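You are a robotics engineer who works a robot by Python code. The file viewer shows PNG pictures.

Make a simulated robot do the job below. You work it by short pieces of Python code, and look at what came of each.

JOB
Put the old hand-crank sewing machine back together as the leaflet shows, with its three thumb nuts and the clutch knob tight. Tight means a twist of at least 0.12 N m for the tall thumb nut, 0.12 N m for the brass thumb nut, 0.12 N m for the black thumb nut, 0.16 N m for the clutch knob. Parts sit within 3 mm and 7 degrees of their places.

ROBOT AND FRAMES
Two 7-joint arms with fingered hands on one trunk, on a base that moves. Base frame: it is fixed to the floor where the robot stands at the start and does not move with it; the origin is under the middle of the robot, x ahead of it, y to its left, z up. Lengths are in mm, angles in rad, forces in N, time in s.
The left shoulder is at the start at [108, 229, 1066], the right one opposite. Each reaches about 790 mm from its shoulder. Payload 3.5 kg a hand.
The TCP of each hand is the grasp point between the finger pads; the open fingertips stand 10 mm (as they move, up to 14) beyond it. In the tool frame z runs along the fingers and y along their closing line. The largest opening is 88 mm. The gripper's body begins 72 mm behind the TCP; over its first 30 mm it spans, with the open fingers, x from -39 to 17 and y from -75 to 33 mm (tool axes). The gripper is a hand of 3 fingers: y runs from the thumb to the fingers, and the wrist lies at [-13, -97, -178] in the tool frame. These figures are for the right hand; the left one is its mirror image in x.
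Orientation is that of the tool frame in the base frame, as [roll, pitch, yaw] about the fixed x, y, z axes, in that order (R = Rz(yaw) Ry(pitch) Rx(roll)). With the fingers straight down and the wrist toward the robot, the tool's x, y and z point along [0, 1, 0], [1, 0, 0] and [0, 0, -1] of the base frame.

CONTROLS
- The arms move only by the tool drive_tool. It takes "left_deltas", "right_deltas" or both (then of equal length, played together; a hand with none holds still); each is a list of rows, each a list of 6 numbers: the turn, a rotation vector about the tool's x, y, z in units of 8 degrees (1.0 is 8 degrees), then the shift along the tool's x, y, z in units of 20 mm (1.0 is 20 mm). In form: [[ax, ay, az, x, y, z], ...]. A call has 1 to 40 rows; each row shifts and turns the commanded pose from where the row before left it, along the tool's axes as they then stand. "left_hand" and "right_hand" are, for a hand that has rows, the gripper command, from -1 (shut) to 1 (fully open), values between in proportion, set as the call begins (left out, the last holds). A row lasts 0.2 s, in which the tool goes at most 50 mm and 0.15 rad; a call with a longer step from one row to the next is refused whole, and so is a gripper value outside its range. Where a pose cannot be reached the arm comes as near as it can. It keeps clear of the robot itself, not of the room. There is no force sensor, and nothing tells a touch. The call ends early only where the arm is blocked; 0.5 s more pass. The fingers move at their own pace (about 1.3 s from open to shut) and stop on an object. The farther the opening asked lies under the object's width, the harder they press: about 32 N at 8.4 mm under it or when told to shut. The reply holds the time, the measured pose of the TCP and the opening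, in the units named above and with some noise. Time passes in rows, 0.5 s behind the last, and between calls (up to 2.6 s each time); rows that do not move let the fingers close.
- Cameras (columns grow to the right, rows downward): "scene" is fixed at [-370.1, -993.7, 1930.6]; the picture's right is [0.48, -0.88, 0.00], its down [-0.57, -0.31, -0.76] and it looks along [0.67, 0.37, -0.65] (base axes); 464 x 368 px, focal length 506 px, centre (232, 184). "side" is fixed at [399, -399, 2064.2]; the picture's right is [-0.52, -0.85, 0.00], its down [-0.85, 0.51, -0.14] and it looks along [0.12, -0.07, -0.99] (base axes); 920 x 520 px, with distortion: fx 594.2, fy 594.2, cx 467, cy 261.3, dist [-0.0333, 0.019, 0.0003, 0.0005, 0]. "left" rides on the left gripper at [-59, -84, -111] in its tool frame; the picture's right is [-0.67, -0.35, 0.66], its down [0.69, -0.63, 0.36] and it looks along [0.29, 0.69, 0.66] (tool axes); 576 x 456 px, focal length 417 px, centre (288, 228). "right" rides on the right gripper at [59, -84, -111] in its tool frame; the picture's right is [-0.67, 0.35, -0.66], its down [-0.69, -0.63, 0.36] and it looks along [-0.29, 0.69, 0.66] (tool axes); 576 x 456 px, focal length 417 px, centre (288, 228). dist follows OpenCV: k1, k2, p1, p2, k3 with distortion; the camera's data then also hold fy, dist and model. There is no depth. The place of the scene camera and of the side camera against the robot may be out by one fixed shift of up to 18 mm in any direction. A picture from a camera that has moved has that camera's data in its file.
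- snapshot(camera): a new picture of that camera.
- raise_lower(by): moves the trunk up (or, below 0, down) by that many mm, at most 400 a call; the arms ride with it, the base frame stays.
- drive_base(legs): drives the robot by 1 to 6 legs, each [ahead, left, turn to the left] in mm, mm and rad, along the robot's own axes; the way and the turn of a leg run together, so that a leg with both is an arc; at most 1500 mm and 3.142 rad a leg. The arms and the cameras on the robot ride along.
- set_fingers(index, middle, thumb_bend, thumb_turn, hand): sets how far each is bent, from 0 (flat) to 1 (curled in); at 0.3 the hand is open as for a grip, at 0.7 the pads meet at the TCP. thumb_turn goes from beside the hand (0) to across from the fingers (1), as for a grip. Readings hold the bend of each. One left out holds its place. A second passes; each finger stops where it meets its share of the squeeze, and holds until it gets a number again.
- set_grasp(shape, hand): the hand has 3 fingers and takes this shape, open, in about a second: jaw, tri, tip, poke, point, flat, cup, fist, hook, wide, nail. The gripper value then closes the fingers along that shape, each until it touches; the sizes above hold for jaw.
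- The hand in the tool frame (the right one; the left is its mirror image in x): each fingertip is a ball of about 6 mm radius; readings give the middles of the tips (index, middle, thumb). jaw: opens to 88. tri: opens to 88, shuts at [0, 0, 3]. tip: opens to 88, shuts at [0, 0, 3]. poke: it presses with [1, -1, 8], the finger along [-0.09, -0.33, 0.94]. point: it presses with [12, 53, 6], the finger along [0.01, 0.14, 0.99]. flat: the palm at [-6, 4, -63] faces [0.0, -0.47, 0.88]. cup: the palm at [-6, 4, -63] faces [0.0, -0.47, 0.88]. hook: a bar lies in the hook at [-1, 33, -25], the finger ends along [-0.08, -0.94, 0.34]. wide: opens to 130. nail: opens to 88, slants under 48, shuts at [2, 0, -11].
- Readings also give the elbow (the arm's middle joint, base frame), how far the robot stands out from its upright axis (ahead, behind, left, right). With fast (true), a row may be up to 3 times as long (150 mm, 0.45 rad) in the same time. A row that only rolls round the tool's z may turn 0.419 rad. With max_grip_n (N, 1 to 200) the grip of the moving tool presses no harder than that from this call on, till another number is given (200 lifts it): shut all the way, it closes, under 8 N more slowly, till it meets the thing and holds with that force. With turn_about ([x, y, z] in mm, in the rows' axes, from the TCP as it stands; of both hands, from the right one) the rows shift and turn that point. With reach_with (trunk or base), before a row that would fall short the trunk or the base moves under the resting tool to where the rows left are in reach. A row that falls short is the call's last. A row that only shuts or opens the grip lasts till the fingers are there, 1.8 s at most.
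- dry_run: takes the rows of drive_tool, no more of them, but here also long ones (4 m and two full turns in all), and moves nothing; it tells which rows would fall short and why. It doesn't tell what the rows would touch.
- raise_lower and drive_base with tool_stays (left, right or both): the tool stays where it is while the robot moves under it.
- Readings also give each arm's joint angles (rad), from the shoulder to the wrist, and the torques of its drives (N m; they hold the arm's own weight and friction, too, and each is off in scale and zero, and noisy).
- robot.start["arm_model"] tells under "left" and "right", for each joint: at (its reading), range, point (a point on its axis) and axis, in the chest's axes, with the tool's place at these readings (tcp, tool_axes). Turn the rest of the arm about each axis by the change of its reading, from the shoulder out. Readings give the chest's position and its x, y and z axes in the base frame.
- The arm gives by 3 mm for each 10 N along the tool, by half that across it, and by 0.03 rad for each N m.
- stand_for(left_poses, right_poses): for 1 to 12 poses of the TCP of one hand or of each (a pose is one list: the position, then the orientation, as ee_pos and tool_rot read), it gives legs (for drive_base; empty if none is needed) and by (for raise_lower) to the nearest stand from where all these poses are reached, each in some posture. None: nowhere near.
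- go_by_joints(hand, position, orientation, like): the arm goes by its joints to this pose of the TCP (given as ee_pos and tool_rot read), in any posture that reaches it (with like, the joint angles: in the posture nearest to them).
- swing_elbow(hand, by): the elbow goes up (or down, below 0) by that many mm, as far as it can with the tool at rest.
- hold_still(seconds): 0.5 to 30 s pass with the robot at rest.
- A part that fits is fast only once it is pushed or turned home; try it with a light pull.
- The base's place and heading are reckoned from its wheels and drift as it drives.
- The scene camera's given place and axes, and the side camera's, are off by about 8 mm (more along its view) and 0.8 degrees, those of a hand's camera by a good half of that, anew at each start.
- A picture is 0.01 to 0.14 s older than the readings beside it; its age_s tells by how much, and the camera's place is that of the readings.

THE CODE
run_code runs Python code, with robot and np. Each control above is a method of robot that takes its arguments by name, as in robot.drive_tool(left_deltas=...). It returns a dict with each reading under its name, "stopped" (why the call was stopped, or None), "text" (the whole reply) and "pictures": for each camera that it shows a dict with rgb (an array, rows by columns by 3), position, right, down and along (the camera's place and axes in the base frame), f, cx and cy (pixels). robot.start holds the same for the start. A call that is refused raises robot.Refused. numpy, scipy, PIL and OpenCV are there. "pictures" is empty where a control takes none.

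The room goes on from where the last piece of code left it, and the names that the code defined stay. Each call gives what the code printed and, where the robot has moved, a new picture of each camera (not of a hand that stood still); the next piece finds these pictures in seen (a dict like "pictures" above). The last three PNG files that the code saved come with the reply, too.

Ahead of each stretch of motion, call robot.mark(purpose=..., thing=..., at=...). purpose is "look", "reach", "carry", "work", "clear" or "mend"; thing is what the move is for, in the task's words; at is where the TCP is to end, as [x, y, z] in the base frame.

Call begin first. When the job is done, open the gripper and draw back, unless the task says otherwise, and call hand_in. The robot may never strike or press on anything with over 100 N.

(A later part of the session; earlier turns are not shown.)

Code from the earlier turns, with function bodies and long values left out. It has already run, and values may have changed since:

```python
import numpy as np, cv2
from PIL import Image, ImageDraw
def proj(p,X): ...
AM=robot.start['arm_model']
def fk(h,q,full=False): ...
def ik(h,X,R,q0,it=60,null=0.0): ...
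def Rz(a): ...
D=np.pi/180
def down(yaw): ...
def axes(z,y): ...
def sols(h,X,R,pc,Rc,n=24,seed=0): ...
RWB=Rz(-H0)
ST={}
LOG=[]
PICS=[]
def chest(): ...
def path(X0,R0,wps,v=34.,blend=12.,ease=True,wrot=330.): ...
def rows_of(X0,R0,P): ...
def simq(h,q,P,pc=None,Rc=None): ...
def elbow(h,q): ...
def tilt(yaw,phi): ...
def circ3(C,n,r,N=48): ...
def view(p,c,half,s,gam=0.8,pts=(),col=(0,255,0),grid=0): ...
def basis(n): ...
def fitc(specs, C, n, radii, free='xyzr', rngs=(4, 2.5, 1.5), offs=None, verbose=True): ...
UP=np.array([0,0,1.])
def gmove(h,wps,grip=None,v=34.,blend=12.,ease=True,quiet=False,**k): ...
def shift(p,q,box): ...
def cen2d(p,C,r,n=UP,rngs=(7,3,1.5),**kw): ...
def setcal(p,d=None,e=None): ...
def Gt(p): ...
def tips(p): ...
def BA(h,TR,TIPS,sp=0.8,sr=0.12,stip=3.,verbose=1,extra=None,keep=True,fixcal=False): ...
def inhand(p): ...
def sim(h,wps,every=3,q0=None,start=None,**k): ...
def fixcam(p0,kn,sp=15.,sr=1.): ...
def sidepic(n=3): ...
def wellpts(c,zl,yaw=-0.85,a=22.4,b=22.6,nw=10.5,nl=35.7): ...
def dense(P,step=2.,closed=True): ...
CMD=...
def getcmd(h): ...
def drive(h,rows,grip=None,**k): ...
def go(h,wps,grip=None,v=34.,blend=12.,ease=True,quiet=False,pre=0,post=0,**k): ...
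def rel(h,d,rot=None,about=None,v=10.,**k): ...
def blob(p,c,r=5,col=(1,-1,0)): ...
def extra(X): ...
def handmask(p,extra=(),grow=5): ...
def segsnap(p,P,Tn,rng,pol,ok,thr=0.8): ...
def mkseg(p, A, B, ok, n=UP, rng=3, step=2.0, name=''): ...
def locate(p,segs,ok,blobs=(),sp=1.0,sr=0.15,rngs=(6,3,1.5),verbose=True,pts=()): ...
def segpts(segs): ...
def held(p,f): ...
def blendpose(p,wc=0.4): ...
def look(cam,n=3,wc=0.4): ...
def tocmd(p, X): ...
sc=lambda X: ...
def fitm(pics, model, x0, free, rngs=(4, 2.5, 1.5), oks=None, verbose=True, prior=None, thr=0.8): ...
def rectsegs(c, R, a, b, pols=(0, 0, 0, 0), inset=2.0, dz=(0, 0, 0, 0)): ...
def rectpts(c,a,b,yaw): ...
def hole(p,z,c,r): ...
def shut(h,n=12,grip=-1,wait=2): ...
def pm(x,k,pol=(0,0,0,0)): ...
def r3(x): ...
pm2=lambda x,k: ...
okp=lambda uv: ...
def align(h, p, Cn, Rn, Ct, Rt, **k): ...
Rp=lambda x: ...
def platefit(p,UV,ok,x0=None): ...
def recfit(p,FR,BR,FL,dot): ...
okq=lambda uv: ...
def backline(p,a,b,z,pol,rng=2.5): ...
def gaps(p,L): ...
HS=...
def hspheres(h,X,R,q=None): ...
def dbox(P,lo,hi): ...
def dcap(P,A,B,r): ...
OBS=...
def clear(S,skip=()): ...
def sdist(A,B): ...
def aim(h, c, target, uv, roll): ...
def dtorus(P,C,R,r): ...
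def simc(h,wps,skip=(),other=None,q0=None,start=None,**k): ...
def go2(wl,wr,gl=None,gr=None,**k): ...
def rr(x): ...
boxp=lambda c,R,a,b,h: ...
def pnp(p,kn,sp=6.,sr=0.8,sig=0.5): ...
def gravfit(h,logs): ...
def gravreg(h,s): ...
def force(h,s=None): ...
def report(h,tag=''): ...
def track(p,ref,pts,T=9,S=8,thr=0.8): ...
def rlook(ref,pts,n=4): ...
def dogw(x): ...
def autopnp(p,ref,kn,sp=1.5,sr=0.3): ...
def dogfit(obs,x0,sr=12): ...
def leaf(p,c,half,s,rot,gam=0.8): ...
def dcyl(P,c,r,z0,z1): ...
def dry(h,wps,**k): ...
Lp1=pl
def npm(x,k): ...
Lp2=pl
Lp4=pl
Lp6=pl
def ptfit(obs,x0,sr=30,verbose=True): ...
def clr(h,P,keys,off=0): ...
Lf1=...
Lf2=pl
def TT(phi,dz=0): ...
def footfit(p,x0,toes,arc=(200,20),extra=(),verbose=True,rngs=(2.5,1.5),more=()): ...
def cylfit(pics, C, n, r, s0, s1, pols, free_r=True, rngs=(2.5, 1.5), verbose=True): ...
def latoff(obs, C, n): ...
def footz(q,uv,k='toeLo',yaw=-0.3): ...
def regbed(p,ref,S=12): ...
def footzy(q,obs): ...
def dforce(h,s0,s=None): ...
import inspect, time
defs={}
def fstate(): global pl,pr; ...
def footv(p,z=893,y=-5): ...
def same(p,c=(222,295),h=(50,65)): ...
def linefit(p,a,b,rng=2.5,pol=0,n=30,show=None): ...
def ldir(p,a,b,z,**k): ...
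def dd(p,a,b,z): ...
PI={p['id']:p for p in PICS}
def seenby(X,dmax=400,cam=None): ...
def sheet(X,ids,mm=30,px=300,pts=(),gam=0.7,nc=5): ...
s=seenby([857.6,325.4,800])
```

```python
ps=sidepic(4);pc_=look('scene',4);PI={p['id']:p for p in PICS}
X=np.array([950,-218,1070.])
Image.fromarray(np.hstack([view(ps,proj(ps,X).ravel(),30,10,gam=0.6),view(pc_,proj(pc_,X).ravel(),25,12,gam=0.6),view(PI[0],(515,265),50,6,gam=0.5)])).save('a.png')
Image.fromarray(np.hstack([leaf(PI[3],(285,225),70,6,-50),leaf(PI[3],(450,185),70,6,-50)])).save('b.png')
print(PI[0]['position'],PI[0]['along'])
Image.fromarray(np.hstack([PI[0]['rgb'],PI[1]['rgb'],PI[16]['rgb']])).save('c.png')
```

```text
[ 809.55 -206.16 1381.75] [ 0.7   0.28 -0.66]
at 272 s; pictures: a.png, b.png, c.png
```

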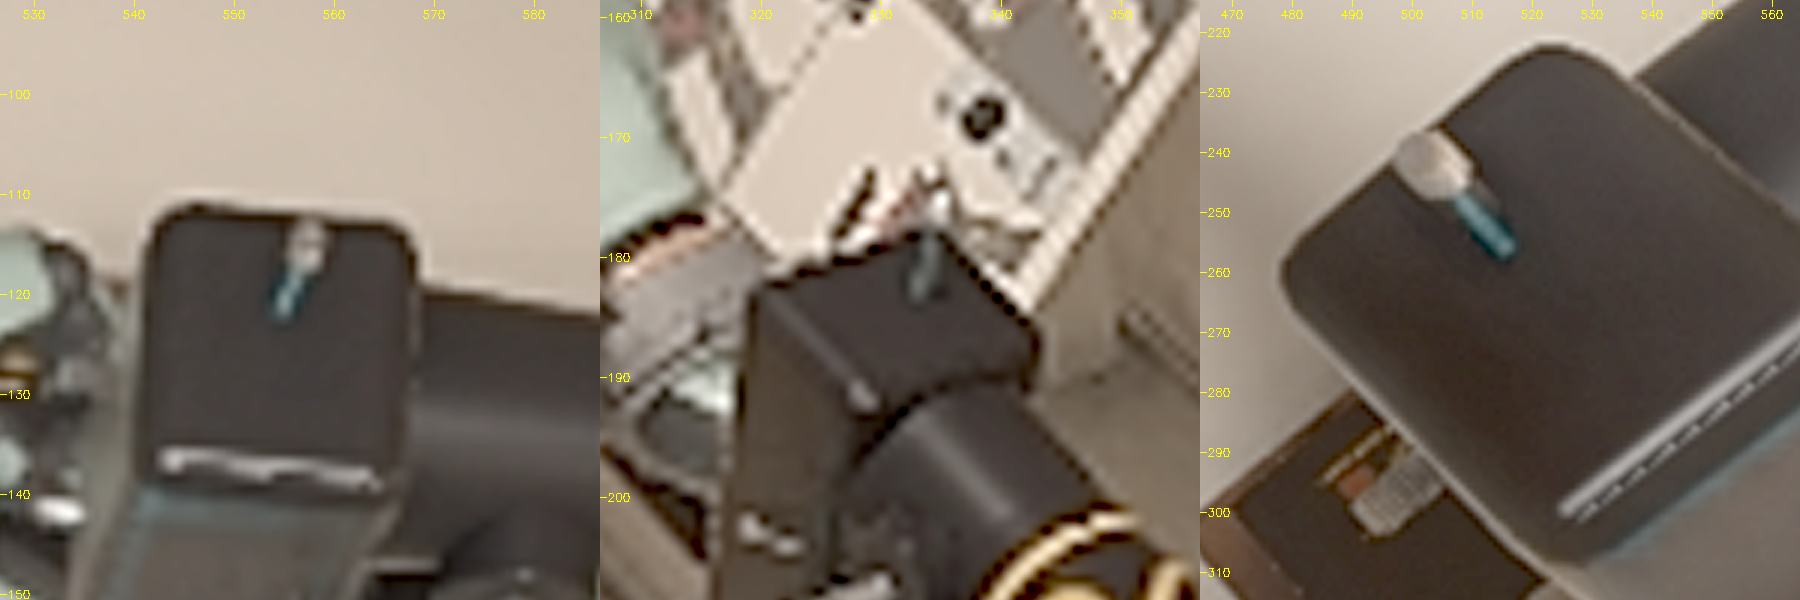

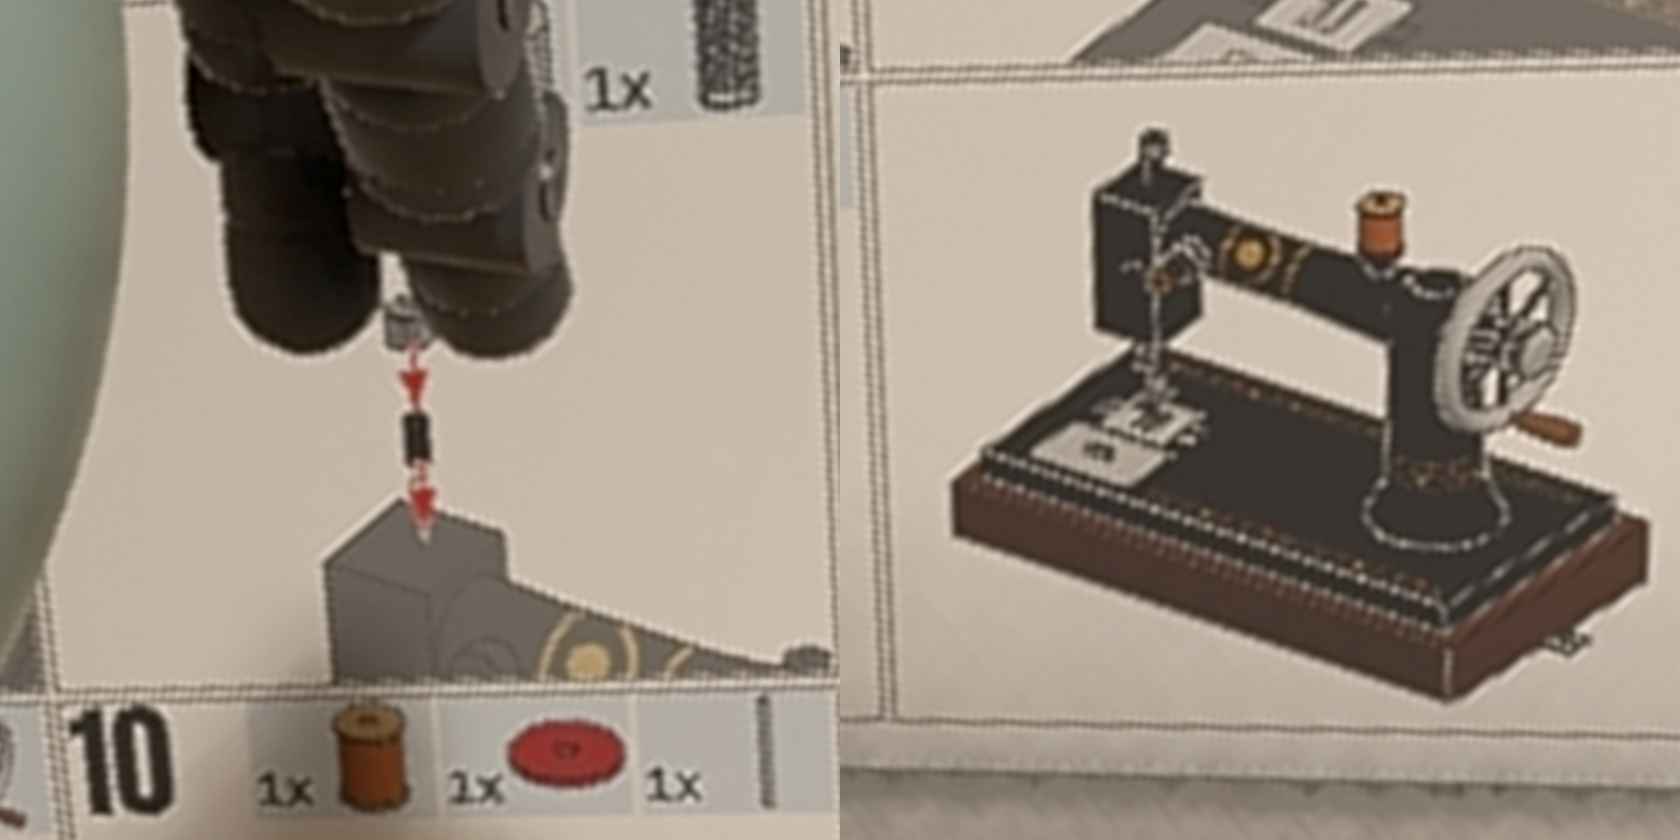

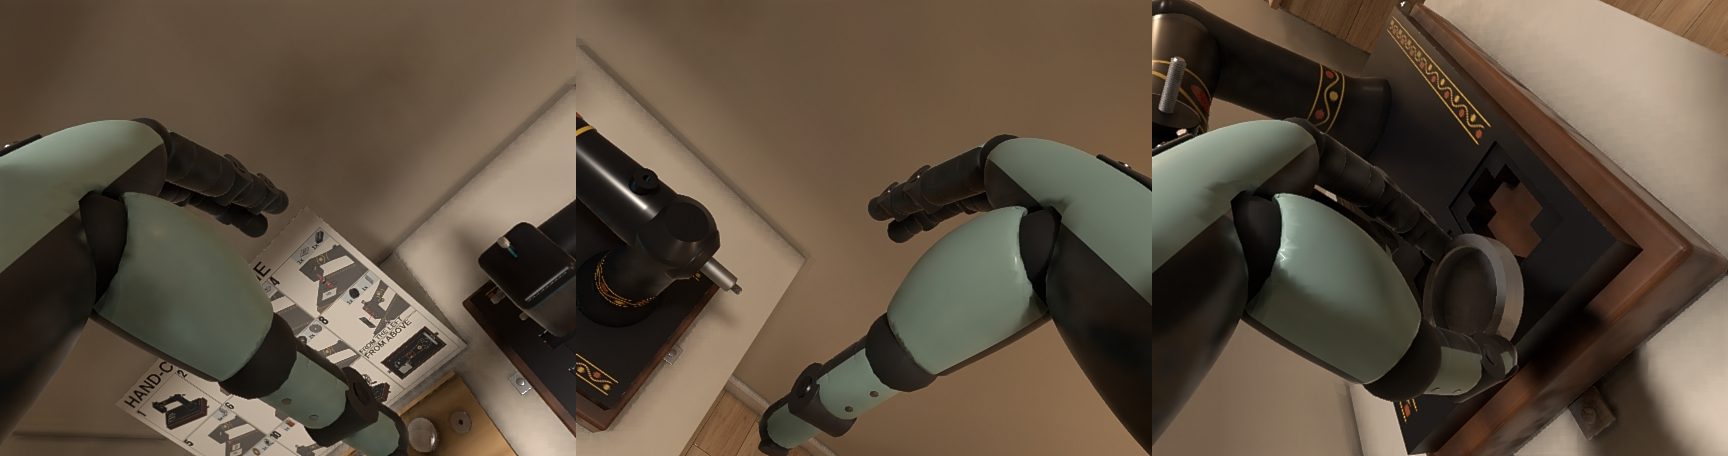

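```python
seen_=set()
for s in LOG:
    for h in('left','right'):
        k=(h,s.get(h+'_shape'),round(s[h+'_width']/3))
        if k not in seen_ and s.get(h+'_shape')!='nail':
            seen_.add(k);print(h,s['clock'],s.get(h+'_shape'),s[h+'_width'],s[h+'_fingertips'],s[h+'_bend'])
tn=fitc([(PI[i],0,{}) for i in(71,72,74)],[887.5,264.3,805],UP,[7.7],rngs=(3,2,1.5))
th=fitc([(PI[i],0,{'pol':0}) for i in(71,72,74)],tn['C'],UP,[3],rngs=(2,1.5))
bn=fitc([(PI[i],0,{}) for i in(71,72,74)],[888.5,311.5,797.7],UP,[3],rngs=(4,2,1.5))
```

```text
left 0.0 jaw 87.7 [[-4.9, 48.6, 1.7], [8.9, 50.5, 2.7], [-0.3, -50.7, 0.9]] [0.3, 0.3, 0.3, 0.97]
right 0.0 jaw 87.3 [[4.8, 49.1, 1.9], [-9.1, 50.4, 3.1], [0.7, -49.6, 1.3]] [0.3, 0.3, 0.3, 0.97]
left 11.4 tip 85.9 [[0.1, 47.9, 1.5], [7.2, -2.9, -36.0], [-0.3, -50.7, 0.9]] [0.31, 0.9, 0.33, 0.97]
left 13.5 tip 63.2 [[0.2, 37.0, 4.0], [6.9, -2.7, -40.0], [0.9, -37.4, 2.8]] [0.41, 0.93, 0.42, 0.99]
left 14.9 tip 54.0 [[-0.3, 32.0, 3.3], [7.0, -3.5, -38.8], [0.3, -33.1, 3.0]] [0.45, 0.93, 0.46, 0.99]
left 17.7 tip 34.7 [[0.2, 23.6, 4.1], [7.6, -2.9, -43.6], [0.3, -25.6, 2.5]] [0.53, 0.96, 0.54, 1.0]
left 19.1 tip 59.8 [[0.0, 34.9, 3.9], [6.8, -3.3, -40.5], [0.2, -35.8, 3.5]] [0.43, 0.93, 0.44, 0.99]
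left 19.9 tip 57.6 [[-0.2, 34.1, 3.8], [6.8, -3.3, -40.5], [0.1, -34.0, 3.2]] [0.44, 0.93, 0.44, 1.0]
left 37.8 tip 49.3 [[0.4, 28.3, 3.3], [6.8, -2.4, -48.7], [2.0, -26.8, 2.2]] [0.48, 1.0, 0.43, 1.0]
left 39.2 tip 46.0 [[0.0, 28.8, 2.7], [7.3, -3.1, -39.4], [0.3, -30.3, 1.9]] [0.49, 0.93, 0.5, 1.0]
left 47.3 tip 29.3 [[-1.0, 18.0, 3.1], [7.5, -3.6, -43.8], [-0.2, -21.0, 2.1]] [0.59, 0.96, 0.56, 1.0]
left 53.8 tip 26.9 [[0.5, 18.2, 3.5], [7.4, -2.0, -49.1], [0.0, -20.9, 1.8]] [0.58, 1.0, 0.57, 1.0]
left 59.2 tip 39.0 [[0.3, 24.7, 3.4], [6.4, -4.5, -40.4], [0.0, -26.3, 3.2]] [0.52, 0.93, 0.53, 1.0]
left 69.9 tip 19.3 [[-1.3, 13.7, 3.0], [7.1, -3.1, -41.2], [-0.1, -13.8, 1.9]] [0.63, 0.94, 0.62, 1.0]
left 71.3 tip 19.9 [[0.5, 13.5, 3.8], [6.9, -2.2, -48.0], [-0.1, -13.8, 1.9]] [0.62, 1.0, 0.62, 1.0]
left 90.4 jaw 78.0 [[-3.8, 48.8, 2.7], [8.8, 45.5, 4.1], [-0.2, -49.1, 0.9]] [0.32, 0.34, 0.35, 0.98]
left 92.3 jaw 22.5 [[-4.2, 14.2, 3.1], [9.4, 17.2, 2.6], [-0.1, -16.1, 2.7]] [0.63, 0.6, 0.6, 1.0]
left 93.0 jaw 12.8 [[-5.0, 8.2, 1.9], [8.6, 8.4, 0.2], [-0.5, -6.5, -0.6]] [0.7, 0.69, 0.65, 1.0]
left 94.5 jaw 0.0 [[-4.8, 4.5, 4.3], [9.1, 4.2, 4.0], [0.8, -5.3, 3.0]] [0.68, 0.71, 0.7, 1.0]
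right 127.9 jaw 0.2 [[4.9, -3.3, 0.7], [-8.8, 0.0, 2.5], [-1.7, 1.0, -0.8]] [0.72, 0.72, 0.76, 1.0]
left 128.8 tip 82.0 [[-0.8, 49.5, 0.8], [7.1, -3.6, -39.7], [0.4, -49.3, 1.4]] [0.31, 0.93, 0.33, 0.97]
left 132.5 tip 12.7 [[1.1, 12.2, 3.0], [6.2, -3.2, -44.0], [-0.5, -9.9, 1.6]] [0.64, 0.97, 0.66, 1.0]
left 143.8 tip 14.0 [[-0.5, 11.3, 2.9], [7.6, -0.2, -49.6], [2.0, -10.4, 2.5]] [0.64, 1.0, 0.66, 1.0]
left 146.6 tip 23.3 [[-0.2, 16.2, 3.4], [7.6, -0.2, -49.6], [1.2, -14.7, 0.4]] [0.6, 1.0, 0.6, 1.0]
left 153.1 tip 67.9 [[-0.4, 40.4, 3.3], [7.7, -3.4, -40.4], [-0.2, -42.0, 3.1]] [0.39, 0.93, 0.38, 1.0]
left 162.7 tip 0.1 [[-1.2, 4.2, 2.8], [7.9, -2.6, -39.3], [0.2, -7.2, 2.9]] [0.7, 0.93, 0.71, 1.0]
left 203.1 tip 76.5 [[0.0, 49.5, 2.3], [7.0, -3.5, -39.2], [0.0, -48.8, 1.3]] [0.31, 0.93, 0.37, 0.99]
left 206.3 tip 8.5 [[-1.6, 8.4, 2.7], [7.7, -2.4, -43.2], [-0.2, -9.0, 1.8]] [0.67, 0.96, 0.66, 1.0]
left 222.9 tip 7.5 [[-1.8, 1.9, 0.5], [6.9, -2.4, -42.0], [-1.2, -5.4, 0.7]] [0.72, 0.95, 0.65, 1.0]
right 252.3 tip 79.6 [[0.9, 47.3, 2.8], [-6.4, -3.9, -36.3], [-0.7, -42.8, 3.1]] [0.32, 0.91, 0.33, 0.99]
right 254.0 tip 38.5 [[-0.3, 21.4, 3.1], [-6.9, -3.4, -39.9], [0.3, -30.6, 2.6]] [0.56, 0.93, 0.48, 1.0]
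right 255.5 tip 1.9 [[0.8, 5.8, 2.5], [-6.9, -3.4, -39.9], [-0.4, -9.4, 3.2]] [0.69, 0.93, 0.69, 1.0]
right 263.1 tip 5.2 [[0.8, 6.7, 2.6], [-6.9, -3.4, -39.9], [5.8, -6.9, 1.3]] [0.68, 0.93, 0.67, 0.97]
left 269.0 tip 4.3 [[-1.7, 7.9, 3.8], [6.6, -3.2, -43.8], [0.2, -10.5, 1.9]] [0.65, 0.96, 0.66, 1.0]
C [886.76 263.07 803.96] n  r [8.11] o  N [72, 72, 72] med 0.25
C [886.73 262.98 803.94] n  r [3.22] o  N [72, 72, 72] med 0.24
C [888.29 309.57 796.3 ] n  r [3.37] o  N [72, 72, 72] med 0.23
at 272 s; pictures: none, as the robot has not moved
```

```python
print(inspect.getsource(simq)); print(defs['ik']); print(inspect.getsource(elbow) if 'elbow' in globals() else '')
print(np.array(AM['left']['range']).round(2).tolist());print(np.array(AM['right']['range']).round(2).tolist())
print(chest())
print({k:v for k,v in OBS.items()})
print(defs['clear']);print(HS)
```

```text
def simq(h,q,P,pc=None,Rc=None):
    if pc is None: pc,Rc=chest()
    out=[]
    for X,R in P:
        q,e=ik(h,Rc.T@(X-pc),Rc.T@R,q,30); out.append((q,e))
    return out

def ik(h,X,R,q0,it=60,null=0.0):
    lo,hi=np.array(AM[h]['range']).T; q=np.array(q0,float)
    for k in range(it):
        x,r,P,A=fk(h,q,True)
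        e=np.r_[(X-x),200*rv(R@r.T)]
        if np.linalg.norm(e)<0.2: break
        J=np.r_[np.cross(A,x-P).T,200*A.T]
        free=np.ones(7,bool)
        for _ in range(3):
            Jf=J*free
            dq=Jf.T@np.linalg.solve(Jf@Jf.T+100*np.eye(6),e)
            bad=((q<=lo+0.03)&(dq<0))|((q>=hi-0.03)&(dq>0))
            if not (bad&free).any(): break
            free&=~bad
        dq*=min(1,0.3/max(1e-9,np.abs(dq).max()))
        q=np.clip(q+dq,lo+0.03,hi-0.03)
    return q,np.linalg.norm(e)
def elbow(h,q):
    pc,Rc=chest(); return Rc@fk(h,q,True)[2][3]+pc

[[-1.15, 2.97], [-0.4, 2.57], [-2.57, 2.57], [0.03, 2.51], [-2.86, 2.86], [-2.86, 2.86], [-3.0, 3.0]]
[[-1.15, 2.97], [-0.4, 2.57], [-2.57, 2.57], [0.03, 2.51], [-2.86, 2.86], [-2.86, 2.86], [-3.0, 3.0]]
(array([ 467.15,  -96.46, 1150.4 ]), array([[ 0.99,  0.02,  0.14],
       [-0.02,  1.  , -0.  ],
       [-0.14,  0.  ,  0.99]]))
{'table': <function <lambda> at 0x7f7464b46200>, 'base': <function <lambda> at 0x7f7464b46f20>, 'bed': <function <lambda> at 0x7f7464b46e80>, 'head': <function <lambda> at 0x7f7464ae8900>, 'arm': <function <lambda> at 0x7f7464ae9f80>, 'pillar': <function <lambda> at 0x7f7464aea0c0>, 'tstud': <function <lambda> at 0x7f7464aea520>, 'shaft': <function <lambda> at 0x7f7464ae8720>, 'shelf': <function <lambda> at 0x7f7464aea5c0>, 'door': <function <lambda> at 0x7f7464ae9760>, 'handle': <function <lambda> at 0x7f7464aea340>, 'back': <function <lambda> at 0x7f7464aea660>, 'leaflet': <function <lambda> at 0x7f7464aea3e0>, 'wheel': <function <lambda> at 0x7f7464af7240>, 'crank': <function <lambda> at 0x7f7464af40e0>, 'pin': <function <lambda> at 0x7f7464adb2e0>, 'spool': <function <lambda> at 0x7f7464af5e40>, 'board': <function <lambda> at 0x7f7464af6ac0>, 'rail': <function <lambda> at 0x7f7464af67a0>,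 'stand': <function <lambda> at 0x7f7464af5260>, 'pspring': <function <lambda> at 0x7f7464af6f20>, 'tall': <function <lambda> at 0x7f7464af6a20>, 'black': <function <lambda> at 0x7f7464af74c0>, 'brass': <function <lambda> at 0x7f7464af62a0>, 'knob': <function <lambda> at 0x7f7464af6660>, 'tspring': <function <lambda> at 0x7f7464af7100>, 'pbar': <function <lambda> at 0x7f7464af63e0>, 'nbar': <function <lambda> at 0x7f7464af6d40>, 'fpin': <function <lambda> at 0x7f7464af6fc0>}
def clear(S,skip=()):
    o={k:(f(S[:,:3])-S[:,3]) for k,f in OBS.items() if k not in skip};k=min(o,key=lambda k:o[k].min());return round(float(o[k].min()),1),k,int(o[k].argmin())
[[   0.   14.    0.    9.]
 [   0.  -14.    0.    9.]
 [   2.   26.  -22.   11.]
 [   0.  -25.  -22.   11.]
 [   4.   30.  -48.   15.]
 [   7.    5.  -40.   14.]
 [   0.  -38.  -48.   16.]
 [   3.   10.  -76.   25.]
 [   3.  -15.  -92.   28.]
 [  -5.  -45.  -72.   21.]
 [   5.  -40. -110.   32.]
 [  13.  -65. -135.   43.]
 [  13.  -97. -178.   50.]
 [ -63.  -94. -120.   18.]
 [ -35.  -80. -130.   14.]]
at 272 s; pictures: none, as the robot has not moved
```

```python
def rollscan(h,X,Rf,a0,q0,dpc=(0,0,0),step=10,lim=300,skip=()):
    pc,Rc=chest();pc=pc+np.array(dpc,float);lo,hi=np.array(AM[h]['range']).T;res={}
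    q,e=ik(h,Rc.T@(X-pc),Rc.T@Rf(a0),q0,200);qs=q
    for sg in(1,-1):
        q=qs
        for k in range(0,lim//step):
            a=a0+sg*k*step
            for sub in (a-sg*step/2,a) if k else (a,):
                qn,e=ik(h,Rc.T@(X-pc),Rc.T@Rf(sub),q,60);dq=np.abs(qn-q).max();q=qn
            if e>1.5: break
            P=fk(h,q,True)[2];res[a]=(q,Rc@P[3]+pc,round(float(np.minimum(q-lo,hi-q).min()),2),round(float(dq),2))
    return dict(sorted(res.items()))
def showscan(r,every=30):
    ks=list(r);print('range',ks[0] if ks else None,ks[-1] if ks else None)
    for a in ks:
        if a%every==0 or a in(ks[0],ks[-1]): print('  ',a,r[a][0].round(2),'elb',r[a][1].round(),'m',r[a][2],'dq',r[a][3])
qL=np.array(ST['left_joint angles'])
qs_=[np.array(s['left_joint angles']) for s in LOG if 85<s['clock']<93];print(qs_[:3])
for dz in(0,110,220):
    print('dz',dz);showscan(rollscan('left',np.array([958,-219,1100.]),down,-60,qL,(0,0,dz)))
```

```text
[array([ 1.24,  2.  , -1.34,  1.86,  1.83, -0.59,  0.41]), array([ 1.24,  2.  , -1.34,  1.86,  1.84, -0.59,  0.41]), array([ 1.18,  1.95, -1.38,  1.85,  1.69, -0.48,  0.47])]
dz 0
range -130 -40
   -130 [ 2.13  0.07 -2.09  0.35 -0.63  2.01  0.86] elb [ 789.    1. 1244.] m 0.31 dq 0.22
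   -120 [ 2.21  0.23 -2.05  0.69 -0.49  1.64  1.18] elb [ 792.   36. 1283.] m 0.51 dq 0.13
   -90 [ 2.37  0.4  -2.15  1.15 -0.25  0.98  1.84] elb [ 771.   74. 1343.] m 0.42 dq 0.1
   -60 [ 2.61  0.34 -2.37  1.4  -0.02  0.56  2.43] elb [ 723.   48. 1389.] m 0.2 dq 0.0
   -40 [ 2.77  0.18 -2.54  1.46  0.1   0.44  2.81] elb [ 680.    2. 1402.] m 0.03 dq 0.11
dz 110
range -130 -40
   -130 [ 2.    0.11 -2.04  0.6  -0.58  1.64  0.97] elb [ 806.   22. 1322.] m 0.52 dq 0.14
   -120 [ 2.04  0.22 -2.03  0.82 -0.49  1.36  1.22] elb [ 810.   46. 1346.] m 0.54 dq 0.12
   -90 [ 2.19  0.36 -2.13  1.23 -0.26  0.72  1.86] elb [ 801.   75. 1399.] m 0.44 dq 0.1
   -60 [ 2.42  0.27 -2.36  1.47  0.04  0.27  2.42] elb [ 762.   39. 1449.] m 0.21 dq 0.0
   -40 [ 2.59  0.08 -2.53  1.53  0.28  0.14  2.76] elb [ 717.  -17. 1465.] m 0.04 dq 0.08
dz 220
range -130 60
   -130 [ 1.76 -0.05 -2.07  0.36 -0.64  1.61  0.87] elb [ 797.    2. 1346.] m 0.32 dq 0.21
   -120 [ 1.82  0.11 -2.03  0.69 -0.54  1.26  1.17] elb [ 815.   35. 1379.] m 0.51 dq 0.13
   -90 [ 1.95  0.27 -2.12  1.16 -0.31  0.57  1.83] elb [ 821.   69. 1432.] m 0.45 dq 0.1
   -60 [ 2.17  0.17 -2.36  1.4   0.05  0.07  2.4 ] elb [ 796.   29. 1483.] m 0.21 dq 0.0
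   -30 [ 2.38 -0.07 -2.54  1.46  1.06 -0.17  2.28] elb [ 747.  -42. 1503.] m 0.03 dq 0.32
   0 [ 2.4  -0.17 -2.48  1.36  1.97 -0.56  2.09] elb [ 731.  -66. 1492.] m 0.08 dq 0.09
   30 [ 2.32 -0.26 -2.46  1.09  2.46 -1.06  2.31] elb [ 728.  -82. 1458.] m 0.1 dq 0.09
   60 [ 2.07 -0.37 -2.49  0.58  2.83 -1.68  2.68] elb [ 734.  -86. 1388.] m 0.03 dq 0.13
at 272 s; pictures: none, as the robot has not moved
```

```python
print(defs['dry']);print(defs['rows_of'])
X0,R0=CMD['left']
def dr(h,P,start=None):
    X0,R0=start or CMD[h];return robot.dry_run(**{h+'_deltas':rows_of(X0,R0,P)})
Xs=np.array([958,-219,1105.])
P=[(X0-60*R0[:,2],R0),(np.array([930,-80,1000.]),down(-60)),(np.array([930,-100,1120.]),down(-60))]+[(Xs,down(a)) for a in range(-60,91,15)]
r=dr('left',P);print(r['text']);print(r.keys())
```

```text
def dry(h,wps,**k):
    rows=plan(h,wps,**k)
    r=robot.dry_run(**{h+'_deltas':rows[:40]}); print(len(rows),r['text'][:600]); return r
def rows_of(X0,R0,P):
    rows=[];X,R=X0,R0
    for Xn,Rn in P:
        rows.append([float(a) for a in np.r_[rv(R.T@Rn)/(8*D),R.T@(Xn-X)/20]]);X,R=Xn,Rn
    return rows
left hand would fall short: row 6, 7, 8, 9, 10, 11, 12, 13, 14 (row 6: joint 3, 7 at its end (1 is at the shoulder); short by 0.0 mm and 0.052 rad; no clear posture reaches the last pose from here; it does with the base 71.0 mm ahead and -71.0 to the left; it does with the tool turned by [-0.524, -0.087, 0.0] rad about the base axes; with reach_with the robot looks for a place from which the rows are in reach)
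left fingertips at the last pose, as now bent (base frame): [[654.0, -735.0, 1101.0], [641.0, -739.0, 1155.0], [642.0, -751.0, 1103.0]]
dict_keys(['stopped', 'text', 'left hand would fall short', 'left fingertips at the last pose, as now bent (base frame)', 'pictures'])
at 272 s; pictures: scene, side
```

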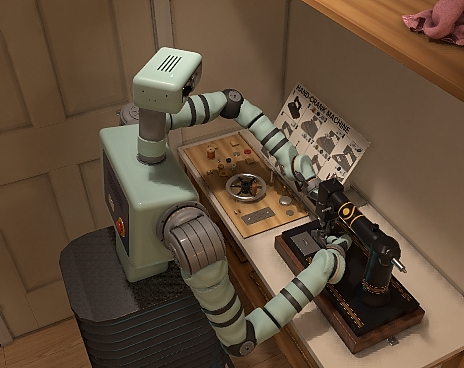

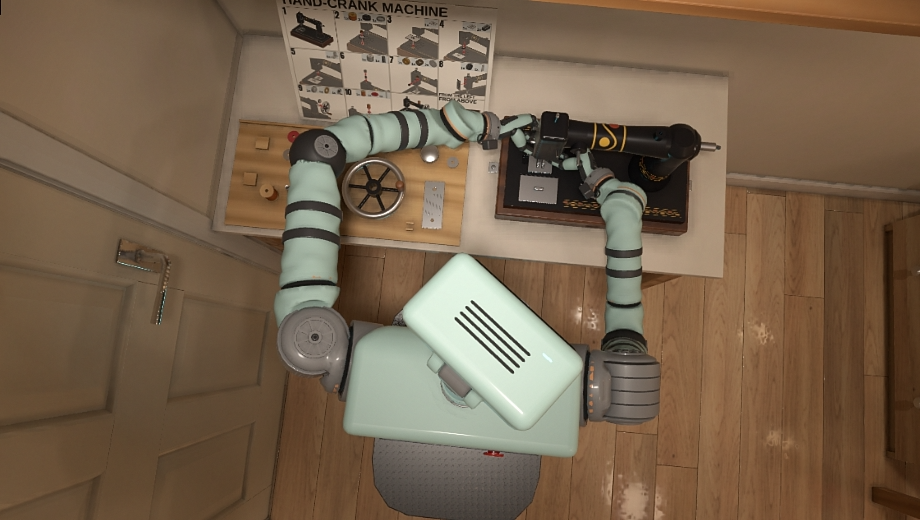

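```python
def bodyclear(h,q,pc,Rc):
    # crude: distance of forearm/wrist/elbow points from the trunk box (chest axes) and the robot's head
    P=fk(h,q,True)[2];pts=[P[3]+(P[5]-P[3])*t for t in np.linspace(0,1,5)]
    pts=np.array(pts);d=np.linalg.norm(np.maximum(np.abs(pts-np.array([0,0,-150]))-np.array([125,185,250]),0),axis=1)-45
    dh=np.linalg.norm(pts-np.array([20,0,260]),axis=1)-150-45
    return min(d.min(),dh.min())
def scan2(h,X,Rf,a0,q,pc,Rc,step=10,lim=260):
    lo,hi=np.array(AM[h]['range']).T;res={};qs=q
    for sg in(1,-1):
        q=qs
        for k in range(0,lim//step):
            a=a0+sg*k*step;qn,e=ik(h,Rc.T@(X-pc),Rc.T@Rf(a),q,25);dq=np.abs(qn-q).max();q=qn
            m=np.minimum(q-lo,hi-q).min()
            if e>1.5 or dq>0.5 or abs(q[5])>1.95 or m<0.06 or q[3]<0.35 or bodyclear(h,q,pc,Rc)<5: break
            res[a]=(q,Rc@fk(h,q,True)[2][3]+pc,round(float(m),2),round(float(dq),2))
    return dict(sorted(res.items()))
def bestscan(h,X,Rf,a0s,d,n=8,top=2):
    pc,Rc=chest();pc=pc+np.array(d,float);out=[]
    for a0 in a0s:
        for s in sols(h,X,Rf(a0),pc,Rc,n=n):
            r=scan2(h,X,Rf,a0,s[1],pc,Rc)
            if len(r)>1: out.append((max(r)-min(r),min(r),max(r),r))
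    out.sort(key=lambda o:-o[0])
    for o in out[:top]:
        r=o[3];ks=list(r);mid=ks[len(ks)//2];print(d,o[:3],'q',r[ks[0]][0].round(1),r[mid][0].round(1),r[ks[-1]][0].round(1),'elbz',[int(r[k][1][2]) for k in(ks[0],mid,ks[-1])])
    return out
print([p.round() for p in fk('left',qL,True)[2]])
t0=time.time();B={}
for d in[(0,0,0),(0,0,200),(0,-150,0),(0,-150,100),(0,-150,200)]:
    B[d]=bestscan('left',np.array([958,-219,1100.]),down,[-60,0],d)
print(time.time()-t0)
```

```text
[array([ 37., 175.,   0.]), array([ 56., 236.,  19.]), array([144., 256.,  25.]), array([356., 278.,  25.]), array([423., 221., -12.]), array([ 511.,   72., -101.]), array([ 523.,   23., -124.])]
(0, 0, 0) (80, -50, 30) q [ 2.   0.5 -1.4  1.5 -1.9  1.2 -2.9] [ 2.2  0.4 -1.6  1.4 -2.1  1.5 -2.2] [ 2.3  0.2 -1.7  1.1 -2.1  1.9 -1.9] elbz [1272, 1309, 1312]
(0, 0, 0) (80, -50, 30) q [ 2.   0.5 -1.4  1.5 -1.8  1.1 -2.9] [ 2.2  0.4 -1.6  1.4 -2.1  1.5 -2.2] [ 2.3  0.2 -1.7  1.1 -2.1  1.9 -1.9] elbz [1275, 1311, 1314]
(0, 0, 200) (100, -60, 40) q [ 1.6  0.4 -1.5  1.4 -2.1  0.8 -2.9] [ 1.8  0.3 -1.6  1.5 -2.6  1.4 -1.9] [ 1.8 -0.  -1.6  1.  -2.5  1.9 -1.6] elbz [1345, 1364, 1360]
(0, 0, 200) (100, -60, 40) q [ 1.7  0.4 -1.6  1.4 -2.   0.7 -2.8] [ 1.8  0.3 -1.7  1.5 -2.5  1.3 -1.9] [ 1.9 -0.  -1.7  1.  -2.4  1.9 -1.6] elbz [1372, 1386, 1375]
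(0, -150, 0) (100, -40, 60) q [ 2.2  1.  -1.7  1.8 -1.7  0.9 -2.7] [ 2.4  0.8 -1.9  1.8 -2.   1.4 -1.8] [ 2.4  0.5 -2.   1.4 -1.8  1.9 -1.5] elbz [1326, 1368, 1365]
(0, -150, 0) (60, -40, 20) q [ 1.9  1.  -1.3  1.8 -2.   1.3 -2.8] [ 2.   0.9 -1.4  1.9 -2.3  1.6 -2.3] [ 2.1  0.7 -1.5  1.8 -2.4  1.9 -1.9] elbz [1257, 1284, 1308]
(0, -150, 100) (70, -50, 20) q [ 1.7  1.  -1.4  1.9 -2.   1.  -2.9] [ 1.8  0.8 -1.5  1.9 -2.5  1.5 -2.1] [ 1.9  0.7 -1.6  1.8 -2.5  1.9 -1.8] elbz [1310, 1330, 1345]
(0, -150, 100) (70, -50, 20) q [ 1.7  1.  -1.4  1.9 -2.   1.  -2.9] [ 1.8  0.8 -1.5  1.9 -2.5  1.5 -2.1] [ 1.9  0.7 -1.6  1.8 -2.6  1.9 -1.8] elbz [1308, 1328, 1344]
(0, -150, 200) (190, -80, 110) q [ 2.1  0.6 -2.4  1.6 -2.8 -0.4 -1.5] [ 2.3  0.3 -2.3  1.8 -2.1  1.  -1.1] [ 2.1  0.1 -2.3  0.9 -1.4  1.9 -0.9] elbz [1481, 1507, 1418]
(0, -150, 200) (80, -50, 30) q [ 1.6  0.9 -1.6  1.8 -2.2  0.8 -2.7] [ 1.6  0.7 -1.6  1.9 -2.7  1.4 -2. ] [ 1.7  0.5 -1.6  1.7 -2.7  1.9 -1.6] elbz [1370, 1366, 1372]
2.5527408123016357
at 272 s; pictures: none, as the robot has not moved
```

```python
def flipw(q):
    q=q.copy();q[4]=(q[4]+2*np.pi)%(2*np.pi)-np.pi;q[5]=-q[5];q[6]=(q[6]+2*np.pi)%(2*np.pi)-np.pi;return q
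def bestscan(h,X,Rf,a0s,d,n=10,top=2,zmax=None):
    pc,Rc=chest();pc=pc+np.array(d,float);out=[];lo,hi=np.array(AM[h]['range']).T
    for a0 in a0s:
        for s in sols(h,X,Rf(a0),pc,Rc,n=n):
            for q in(s[1],flipw(s[1])):
                if (q<lo).any() or (q>hi).any(): continue
                r=scan2(h,X,Rf,a0,q,pc,Rc)
                if len(r)>1 and (zmax is None or max(v[1][2] for v in r.values())<zmax): out.append((max(r)-min(r),min(r),max(r),r))
    out.sort(key=lambda o:-o[0])
    for o in out[:top]:
        r=o[3];ks=list(r);mid=ks[len(ks)//2];print(d,o[:3],'q',r[ks[0]][0].round(1),r[mid][0].round(1),r[ks[-1]][0].round(1),'elbz',[int(r[k][1][2]) for k in(ks[0],mid,ks[-1])])
    return out
for d in[(0,0,0),(0,0,100),(0,0,200),(0,-150,0),(0,-150,100),(0,-150,200)]:
    B[d]=bestscan('left',np.array([958,-219,1100.]),down,[-90,-40,10],d)
print('right')
for d in[(0,0,0),(0,0,200)]:
    bestscan('right',np.array([958,-219,1100.]),down,[-40,10,60],d)
```

```text
(0, 0, 0) (80, -100, -20) q [ 1.6  0.2 -0.6  1.   2.1 -1.9 -0. ] [ 1.6  0.4 -0.8  1.4  1.7 -1.7  0.8] [ 1.8  0.4 -1.   1.5  1.7 -1.9  1.7] elbz [1154, 1157, 1203]
(0, 0, 0) (80, -50, 30) q [ 2.   0.5 -1.4  1.5 -1.8  1.1 -2.9] [ 2.2  0.4 -1.6  1.4 -2.1  1.4 -2.2] [ 2.3  0.2 -1.7  1.1 -2.   1.9 -1.9] elbz [1277, 1313, 1315]
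(0, 0, 100) (90, -110, -20) q [ 1.5  0.1 -0.6  1.   2.1 -1.9 -0.3] [ 1.4  0.3 -0.8  1.5  1.5 -1.6  0.7] [ 1.5  0.2 -1.   1.5  1.3 -1.9  1.7] elbz [1196, 1177, 1199]
(0, 0, 100) (90, -50, 40) q [ 1.9  0.5 -1.6  1.5 -2.   0.9 -2.7] [ 2.1  0.3 -1.7  1.5 -2.2  1.5 -1.9] [ 2.2  0.  -1.8  1.1 -2.1  1.9 -1.6] elbz [1334, 1365, 1353]
(0, 0, 200) (190, -130, 60) q [ 1.6  0.  -1.3  0.5  2.6 -1.7 -1.1] [ 2.   0.3 -1.9  1.5  1.3 -0.8  1.7] [ 2.  -0.3 -2.1  0.6  2.5 -1.9  2.8] elbz [1316, 1432, 1371]
(0, 0, 200) (180, -130, 50) q [ 1.6  0.  -1.2  0.5  2.5 -1.7 -1. ] [ 1.8  0.4 -1.7  1.5  1.3 -0.9  1.4] [ 2.  -0.1 -1.9  0.8  2.2 -1.8  2.8] elbz [1312, 1395, 1380]
(0, -150, 0) (140, -100, 40) q [ 1.9  0.9 -1.5  1.4  2.8 -1.4 -0.5] [ 2.5  0.9 -2.1  1.9  2.  -0.7  1.1] [ 2.8  0.3 -2.5  1.6  2.6 -1.2  2.2] elbz [1263, 1390, 1417]
(0, -150, 0) (90, -100, -10) q [ 1.5  0.6 -0.7  1.4  2.4 -1.9 -0. ] [ 1.5  0.8 -0.8  1.8  1.9 -1.6  0.9] [ 1.7  0.8 -1.1  1.9  1.8 -1.9  1.9] elbz [1142, 1164, 1223]
(0, -150, 100) (100, -110, -10) q [ 1.3  0.6 -0.7  1.4  2.3 -1.9 -0.3] [ 1.2  0.7 -0.7  1.8  1.7 -1.6  0.6] [ 1.4  0.7 -1.   1.9  1.5 -1.9  1.9] elbz [1181, 1175, 1218]
(0, -150, 100) (90, -150, -60) q [ 2.1  0.4 -2.2  1.  -0.7  1.8  0.4] [ 2.2  0.7 -2.3  1.5 -0.1  0.9  1.3] [ 2.4  0.7 -2.5  1.8  0.3  0.2  1.9] elbz [1366, 1424, 1471]
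(0, -150, 200) (260, -160, 100) q [ 1.9  0.3 -2.2  0.8 -2.7 -1.8 -1.8] [ 2.2  0.6 -2.3  1.9 -2.5  0.5 -1.4] [ 2.   0.1 -2.2  1.1 -1.6  1.9 -1. ] elbz [1394, 1498, 1424]
(0, -150, 200) (240, -160, 80) q [ 1.9  0.3 -2.4  0.8 -2.6 -1.8 -1.8] [ 2.1  0.7 -2.2  1.9 -2.4  0.5 -1.8] [ 2.   0.2 -2.   1.3 -1.9  1.9 -1. ] elbz [1400, 1476, 1425]
right
(0, 0, 0) (160, -70, 90) q [ 2.7  0.5 -2.4  1.6  2.7 -1.5  2.6] [ 2.5  1.1 -2.1  2.   1.8 -0.9  1.5] [ 1.9  1.1 -1.5  1.5  2.8 -1.3 -0.5] elbz [1408, 1374, 1269]
(0, 0, 0) (110, -80, 30) q [ 2.5  0.5 -2.2  1.5 -1.6  1.8 -1.4] [ 2.5  0.9 -2.2  1.9 -1.9  1.2 -1.7] [ 2.4  1.2 -2.   1.9 -1.6  0.8 -2.7] elbz [1385, 1396, 1354]
(0, 0, 200) (240, -70, 170) q [ 2.2  0.3 -2.4  1.6  2.2 -1.3  2.9] [ 2.1  0.9 -2.4  1.9  0.4 -0.   1.7] [ 1.9  0.4 -2.3  0.9 -0.9  1.9 -0.1] elbz [1496, 1498, 1410]
(0, 0, 200) (180, -120, 60) q [ 2.   0.3 -2.2  1.2 -1.5  1.9 -0.8] [ 2.2  0.6 -2.3  1.9 -2.2  1.1 -1.1] [ 2.1  0.9 -2.4  1.8 -2.8 -0.1 -1.5] elbz [1432, 1502, 1494]
at 272 s; pictures: none, as the robot has not moved
```

```python
last=None
for s in LOG:
    c=RWB@np.array(s['chest position'])
    if last is None or np.linalg.norm(c-last)>15: print(s['clock'],c.round(),np.round(s['chest axes'][2],2),s.get('trunk travel left (down, up)'));last=c
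UU=np.array([1.,0,0]);VV=np.array([0,1.,0])
def Rt(a): return axes(UU,UP)@Rz(a*D)      # tool z=+u, a=0: fingers up, thumb down
def Rfa(a): return axes(-VV,UP)@Rz(a*D)
def Rsh(a): return axes(VV,UP)@Rz(a*D)
print('tension L')
for d in[(0,0,0),(0,0,200),(-100,0,0),(-100,-150,0),(-100,-150,200),(0,0,-150)]:
    bestscan('left',np.array([875,-270,1018.]),Rt,[0,90,180,270],d,n=6,top=2)
print('face L')
for d in[(0,0,0),(0,0,200),(0,-150,0),(0,-150,200),(0,0,-150)]:
    bestscan('left',np.array([944,-172,1034.]),Rfa,[0,90,180,270],d,n=6,top=2)
print('knob R')
for d in[(0,0,0),(0,0,200),(0,-150,0),(0,150,0)]:
    bestscan('right',np.array([941,-535,1033.]),Rsh,[0,90,180,270],d,n=6,top=2)
```

```text
0.0 [  46.   33. 1041.] [ 0.28 -0.    0.96] [-128.0, 327.0]
3.2 [ 510.  -99. 1042.] [ 0.22 -0.17  0.96] [-128.0, 327.0]
123.1 [ 467.  -99. 1150.] [ 0.11 -0.09  0.99] [-228.0, 227.0]
tension L
(0, 0, 0) (120, 90, 210) q [ 1.9  0.1 -1.8  1.9  0.5 -1.9  1.2] [ 2.4  0.  -1.9  1.8  1.3 -1.4  0.2] [ 2.5 -0.3 -1.9  1.3  2.1 -1.8 -0.8] elbz [1199, 1306, 1270]
(0, 0, 0) (40, 0, 40) q [ 0.9 -0.2 -1.3  1.4  1.   1.9 -2.3] [ 0.9 -0.1 -1.4  1.5  1.2  1.7 -2.5] [ 0.9  0.  -1.4  1.7  1.4  1.5 -2.8] elbz [927, 927, 933]
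(0, 0, 200) (140, 30, 170) q [ 0.7 -0.2 -1.5  0.7 -1.1 -1.8  2.2] [ 1.1  0.1 -1.7  1.5 -0.3 -1.4  0.6] [ 1.2 -0.2 -1.6  1.3  0.7 -1.9 -0.5] elbz [1100, 1154, 1197]
(0, 0, 200) (60, 120, 180) q [ 0.5 -0.1 -1.1  1.5  2.1  1.   2. ] [ 0.6 -0.2 -1.2  1.4  2.2  1.5  1.3] [ 0.8 -0.3 -1.2  1.2  2.1  1.9  0.9] elbz [1067, 1087, 1118]
(-100, 0, 0) (190, 20, 210) q [ 1.3  0.  -1.6  1.3 -0.4 -1.9  2.1] [ 2.2  0.2 -2.   1.7  0.7 -1.2  0.7] [ 2.4 -0.3 -2.2  1.   2.1 -1.5 -1.2] elbz [1026, 1275, 1244]
(-100, 0, 0) (160, 0, 160) q [ 0.8 -0.3 -0.8  1.1 -1.5 -1.4  2.2] [ 0.9  0.1 -1.   1.7 -0.4 -0.9  0. ] [ 1.4 -0.  -1.   1.5  0.8 -1.9 -0.8] elbz [926, 938, 1050]
(-100, -150, 0) (310, -50, 260) q [ 0.7 -0.1 -0.9  1.5 -1.  -1.9  2.9] [ 1.8  0.7 -1.8  2.1  0.2 -1.3  0.5] [ 2.4 -0.2 -2.4  1.5  2.1 -1.9 -1.3] elbz [898, 1201, 1262]
(-100, -150, 0) (180, -20, 160) q [ 0.4 -0.1 -0.7  1.6 -1.7 -1.2  2.3] [ 0.7  0.5 -0.9  2.  -0.5 -0.7  0.2] [ 1.4  0.5 -1.3  2.   1.  -1.9 -0.6] elbz [868, 917, 1106]
(-100, -150, 200) (190, 0, 190) q [ 0.5 -0.1 -0.8  0.7 -1.7 -1.7  2.9] [ 0.6  0.4 -1.1  1.6 -0.8 -0.6  0. ] [ 1.   0.2 -1.4  1.5  0.6 -1.9 -1. ] elbz [1077, 1098, 1163]
(-100, -150, 200) (190, 0, 190) q [ 0.6 -0.1 -1.   0.8 -1.5 -1.7  2.9] [ 0.9  0.5 -1.4  1.6 -0.7 -0.9  0.4] [ 1.3  0.2 -1.6  1.5  0.8 -1.9 -0.8] elbz [1081, 1147, 1218]
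(0, 0, -150) (100, 0, 100) q [ 0.8 -0.3 -1.   1.6 -1.2 -1.4  1.5] [ 1.  -0.1 -1.   2.  -0.5 -1.3  0.4] [ 1.2 -0.1 -0.8  2.   0.4 -1.8 -0.4] elbz [784, 802, 855]
(0, 0, -150) (40, 50, 90) q [ 0.7 -0.3 -0.9  2.  -0.7 -0.9 -0. ] [ 0.8 -0.3 -0.8  2.  -0.2 -1.2 -0.4] [ 0.9 -0.3 -0.7  2.   0.1 -1.5 -0.7] elbz [758, 775, 795]
face L
(0, 0, 0) (400, -160, 240) q [ 1.1  0.7 -0.8  1.9  1.6 -1.1  2.9] [ 1.   0.3 -0.6  1.  -0.9  1.7  0.2] [ 1.   0.7 -0.9  2.  -2.7  0.8 -0.8] elbz [1045, 977, 1010]
(0, 0, 0) (400, -70, 330) q [ 1.7  0.7 -2.   1.9  1.8  1.3  0.4] [ 1.8  0.7 -1.8  1.3 -0.3  1.3 -1.2] [ 1.8  0.5 -2.3  1.6 -0.7 -1.9 -1.9] elbz [1179, 1202, 1181]
(0, 0, 200) (210, 120, 330) q [ 1.4  0.3 -1.9  0.7 -0.4  1.6 -1.5] [ 1.3  0.6 -1.8  1.6 -0.7 -0.4 -1.8] [ 1.   0.2 -1.7  0.7 -1.6 -1.6 -1.7] elbz [1250, 1254, 1148]
(0, 0, 200) (210, 120, 330) q [ 1.4  0.3 -1.9  0.6 -0.4  1.6 -1.5] [ 1.3  0.6 -1.7  1.6 -0.7 -0.4 -1.9] [ 1.   0.2 -1.7  0.7 -1.6 -1.6 -1.7] elbz [1251, 1251, 1148]
(0, -150, 0) (280, 100, 380) q [ 1.6  0.9 -1.8  1.2 -0.5  1.9 -1.2] [ 1.6  1.3 -1.8  2.1 -1.  -0.3 -1.6] [ 1.3  0.9 -1.6  1.3 -1.8 -1.9 -2.1] elbz [1174, 1208, 1091]
(0, -150, 0) (280, 100, 380) q [ 1.6  0.9 -1.7  1.2 -0.5  1.9 -1.2] [ 1.6  1.3 -1.8  2.1 -1.  -0.3 -1.6] [ 1.3  0.9 -1.6  1.3 -1.8 -1.9 -2.1] elbz [1167, 1212, 1093]
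(0, -150, 200) (130, 120, 250) q [ 1.3  0.6 -1.9  0.8 -0.6  1.8 -1.7] [ 1.2  1.  -1.6  1.6 -0.6  0.5 -1.9] [ 0.4  0.8 -0.7  1.6 -1.   0.3 -2.9] elbz [1266, 1289, 1129]
(0, -150, 200) (130, 200, 330) q [ 1.7  0.8 -2.5  1.6  1.2  0.7  2.7] [ 1.2  0.8 -2.   1.5  1.3  1.2  1. ] [ 1.   0.6 -1.8  0.9  0.4  1.9  0.4] elbz [1381, 1261, 1171]
(0, 0, -150) (380, -130, 250) q [ 1.3  0.7 -0.6  2.   1.4 -1.2  2.9] [ 1.3  0.4 -0.6  1.2 -0.9  1.6  0.3] [ 1.3  0.8 -0.9  2.1 -2.6  0.8 -0.7] elbz [935, 912, 971]
(0, 0, -150) (370, -120, 250) q [ 1.  -0.1 -0.1  2.   1.2 -1.9  2.5] [ 1.5  0.6 -1.1  1.1 -0.4  1.6 -0.2] [ 1.7  1.  -1.3  2.1 -2.8  0.6 -0.2] elbz [811, 992, 1058]
knob R
(0, 0, 0) (70, 70, 140) q [ 1.3  1.4 -2.   1.1  0.4  1.9  1.5] [ 1.6  1.6 -2.3  1.2  0.2  1.5  2.4] [ 1.8  1.5 -2.5  1.2 -0.1  1.5  2.9] elbz [1163, 1217, 1239]
(0, 0, 0) (60, 50, 110) q [ 0.5  1.1 -0.3  0.9 -0.6  1.8  1.8] [ 0.4  1.3 -0.4  1.1 -0.4  1.4  2.3] [ 0.5  1.5 -0.6  1.2 -0.5  1.3  2.9] elbz [1024, 1066, 1122]
(0, -150, 0) (100, 30, 130) q [ 1.2  1.3 -1.7  1.3  0.3  1.9  0.7] [ 1.5  1.5 -2.   1.7  0.7  1.2  1.6] [ 2.   1.6 -2.4  1.8  0.3  0.9  2.9] elbz [1128, 1203, 1262]
(0, -150, 0) (90, 10, 100) q [ 0.6  0.8 -0.2  1.1 -0.7  1.8  1.1] [ 0.3  1.1 -0.3  1.6 -0.3  1.   2.1] [ 0.4  1.5 -0.6  1.8 -0.1  0.7  2.8] elbz [967, 1008, 1116]
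at 272 s; pictures: none, as the robot has not moved
```

```python
def simd(h,wps,d=(0,0,0),q0=None,start=None,skip=(),other=None,verbose=True,**k):
    X0,R0=start or CMD[h];P=path(X0,R0,wps,**k);q=np.array(ST[h+'_joint angles'] if q0 is None else q0)
    pc,Rc=chest();pc=pc+np.array(d,float);o=simq(h,q,P,pc,Rc);Q=np.array([a for a,e in o]);lo,hi=np.array(AM[h]['range']).T
    best={};so=1e9
    for i,((X,R),qq) in enumerate(zip(P,Q)):
        S=hspheres(h,X,R);Pj=fk(h,qq,True)[2];e=Rc@Pj[3]+pc;w=S[12,:3]
        S=np.r_[S,[np.r_[w+(e-w)*t,45 if t<0.9 else 55] for t in(0.2,0.4,0.6,0.8,1)]]
        c=clear(S,skip)+(i,)
        if c[1] not in best or c[0]<best[c[1]][0]: best[c[1]]=c
        if other is not None: so=min(so,sdist(S,other))
    if verbose: print(h,'rows',len(P),'err',round(max(e for a,e in o),1),'dq',np.abs(np.diff(np.r_[[q],Q],axis=0)).max().round(2),'m',np.minimum(Q-lo,hi-Q).min().round(2),'min|q6|',np.abs(Q[:,5]).min().round(2),'q',Q[-1].round(2),'elb',e.round(),'\n    clear',[c for c in best.values() if c[0]<40],'' if other is None else 'other %.0f'%so)
    return P,Q
X0,R0=CMD['left']
SP=np.array([857.6,325.4,800]);TS=np.array([958,-219,1100.])
for ymid in(-60,-20):
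  for yp in(25,0):
    print('ymid',ymid,'yp',yp)
    wps=[(X0-45*R0[:,2]+[-5,8,-8],R0),(np.array([960,-90,930.]),tilt(-40,-35)),(np.array([900,100,930.]),down(ymid)),(SP+[0,0,80],down(yp))]
    P,Q=simd('left',wps,skip=('pbar',))
    P2,Q2=simd('left',[(np.array([900,0,1130.]),down(-30)),(TS+[0,0,25],down(-40))],d=(0,0,200),q0=Q[-1],start=(SP+[0,0,280],down(yp)))
    r=scan2('left',TS,down,-40,Q2[-1],chest()[0]+[0,0,200],chest()[1]);print('    roll',(min(r),max(r)) if r else None)
```

```text
ymid -60 yp 25
left rows 29 err 79.7 dq 1.7 m 0.03 min|q6| 0.01 q [ 2.01  1.81 -2.5   2.25  0.78 -0.95  2.05] elb [ 588.  423. 1246.] 
    clear [(11.6, 'nbar', 1, 0), (34.6, 'head', 0, 2), (15.0, 'door', 19, 24)] 
left rows 19 err 0.2 dq 0.12 m 0.07 min|q6| 0.46 q [ 2.19  0.29 -2.13  1.52  1.46 -0.46  1.44] elb [ 798.   56. 1484.] 
    clear [(18.5, 'door', 19, 0), (36.7, 'shelf', 19, 15)] 
    roll (-50, 60)
ymid -60 yp 0
left rows 25 err 48.9 dq 0.55 m 0.03 min|q6| 0.15 q [ 1.98  1.91 -2.54  1.95 -1.23  0.19  2.97] elb [ 557.  430. 1236.] 
    clear [(11.6, 'nbar', 1, 0), (34.4, 'head', 0, 2), (10.0, 'door', 19, 24)] 
left rows 19 err 70.8 dq 0.51 m 0.03 min|q6| 0.0 q [ 2.45  0.03 -2.52  1.5   0.44 -0.01  2.64] elb [ 743.  -23. 1515.] 
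    clear [(10.7, 'door', 19, 0)] 
    roll None
ymid -20 yp 25
left rows 22 err 0.2 dq 0.26 m 0.03 min|q6| 0.01 q [ 2.04  1.8  -2.54  2.25  0.78 -0.95  2.06] elb [ 589.  422. 1248.] 
    clear [(11.6, 'nbar', 1, 0), (34.6, 'head', 0, 2), (17.9, 'door', 19, 21)] 
left rows 19 err 0.2 dq 0.12 m 0.03 min|q6| 0.42 q [ 2.22  0.27 -2.17  1.52  1.47 -0.42  1.45] elb [ 794.   49. 1489.] 
    clear [(19.3, 'door', 19, 0), (39.0, 'shelf', 19, 15)] 
    roll (-50, 60)
ymid -20 yp 0
left rows 21 err 0.2 dq 0.28 m 0.03 min|q6| 0.02 q [ 2.04  1.92 -2.54  2.16  0.8  -0.53  1.33] elb [ 556.  430. 1238.] 
    clear [(11.7, 'nbar', 1, 0), (34.7, 'head', 0, 2), (10.3, 'door', 19, 20)] 
left rows 19 err 0.2 dq 0.12 m 0.03 min|q6| 0.51 q [ 2.15  0.31 -2.08  1.52  1.46 -0.51  1.43] elb [ 803.   64. 1476.] 
    clear [(11.2, 'door', 19, 0), (33.7, 'shelf', 19, 15)] 
    roll (-50, 60)
at 272 s; pictures: none, as the robot has not moved
```

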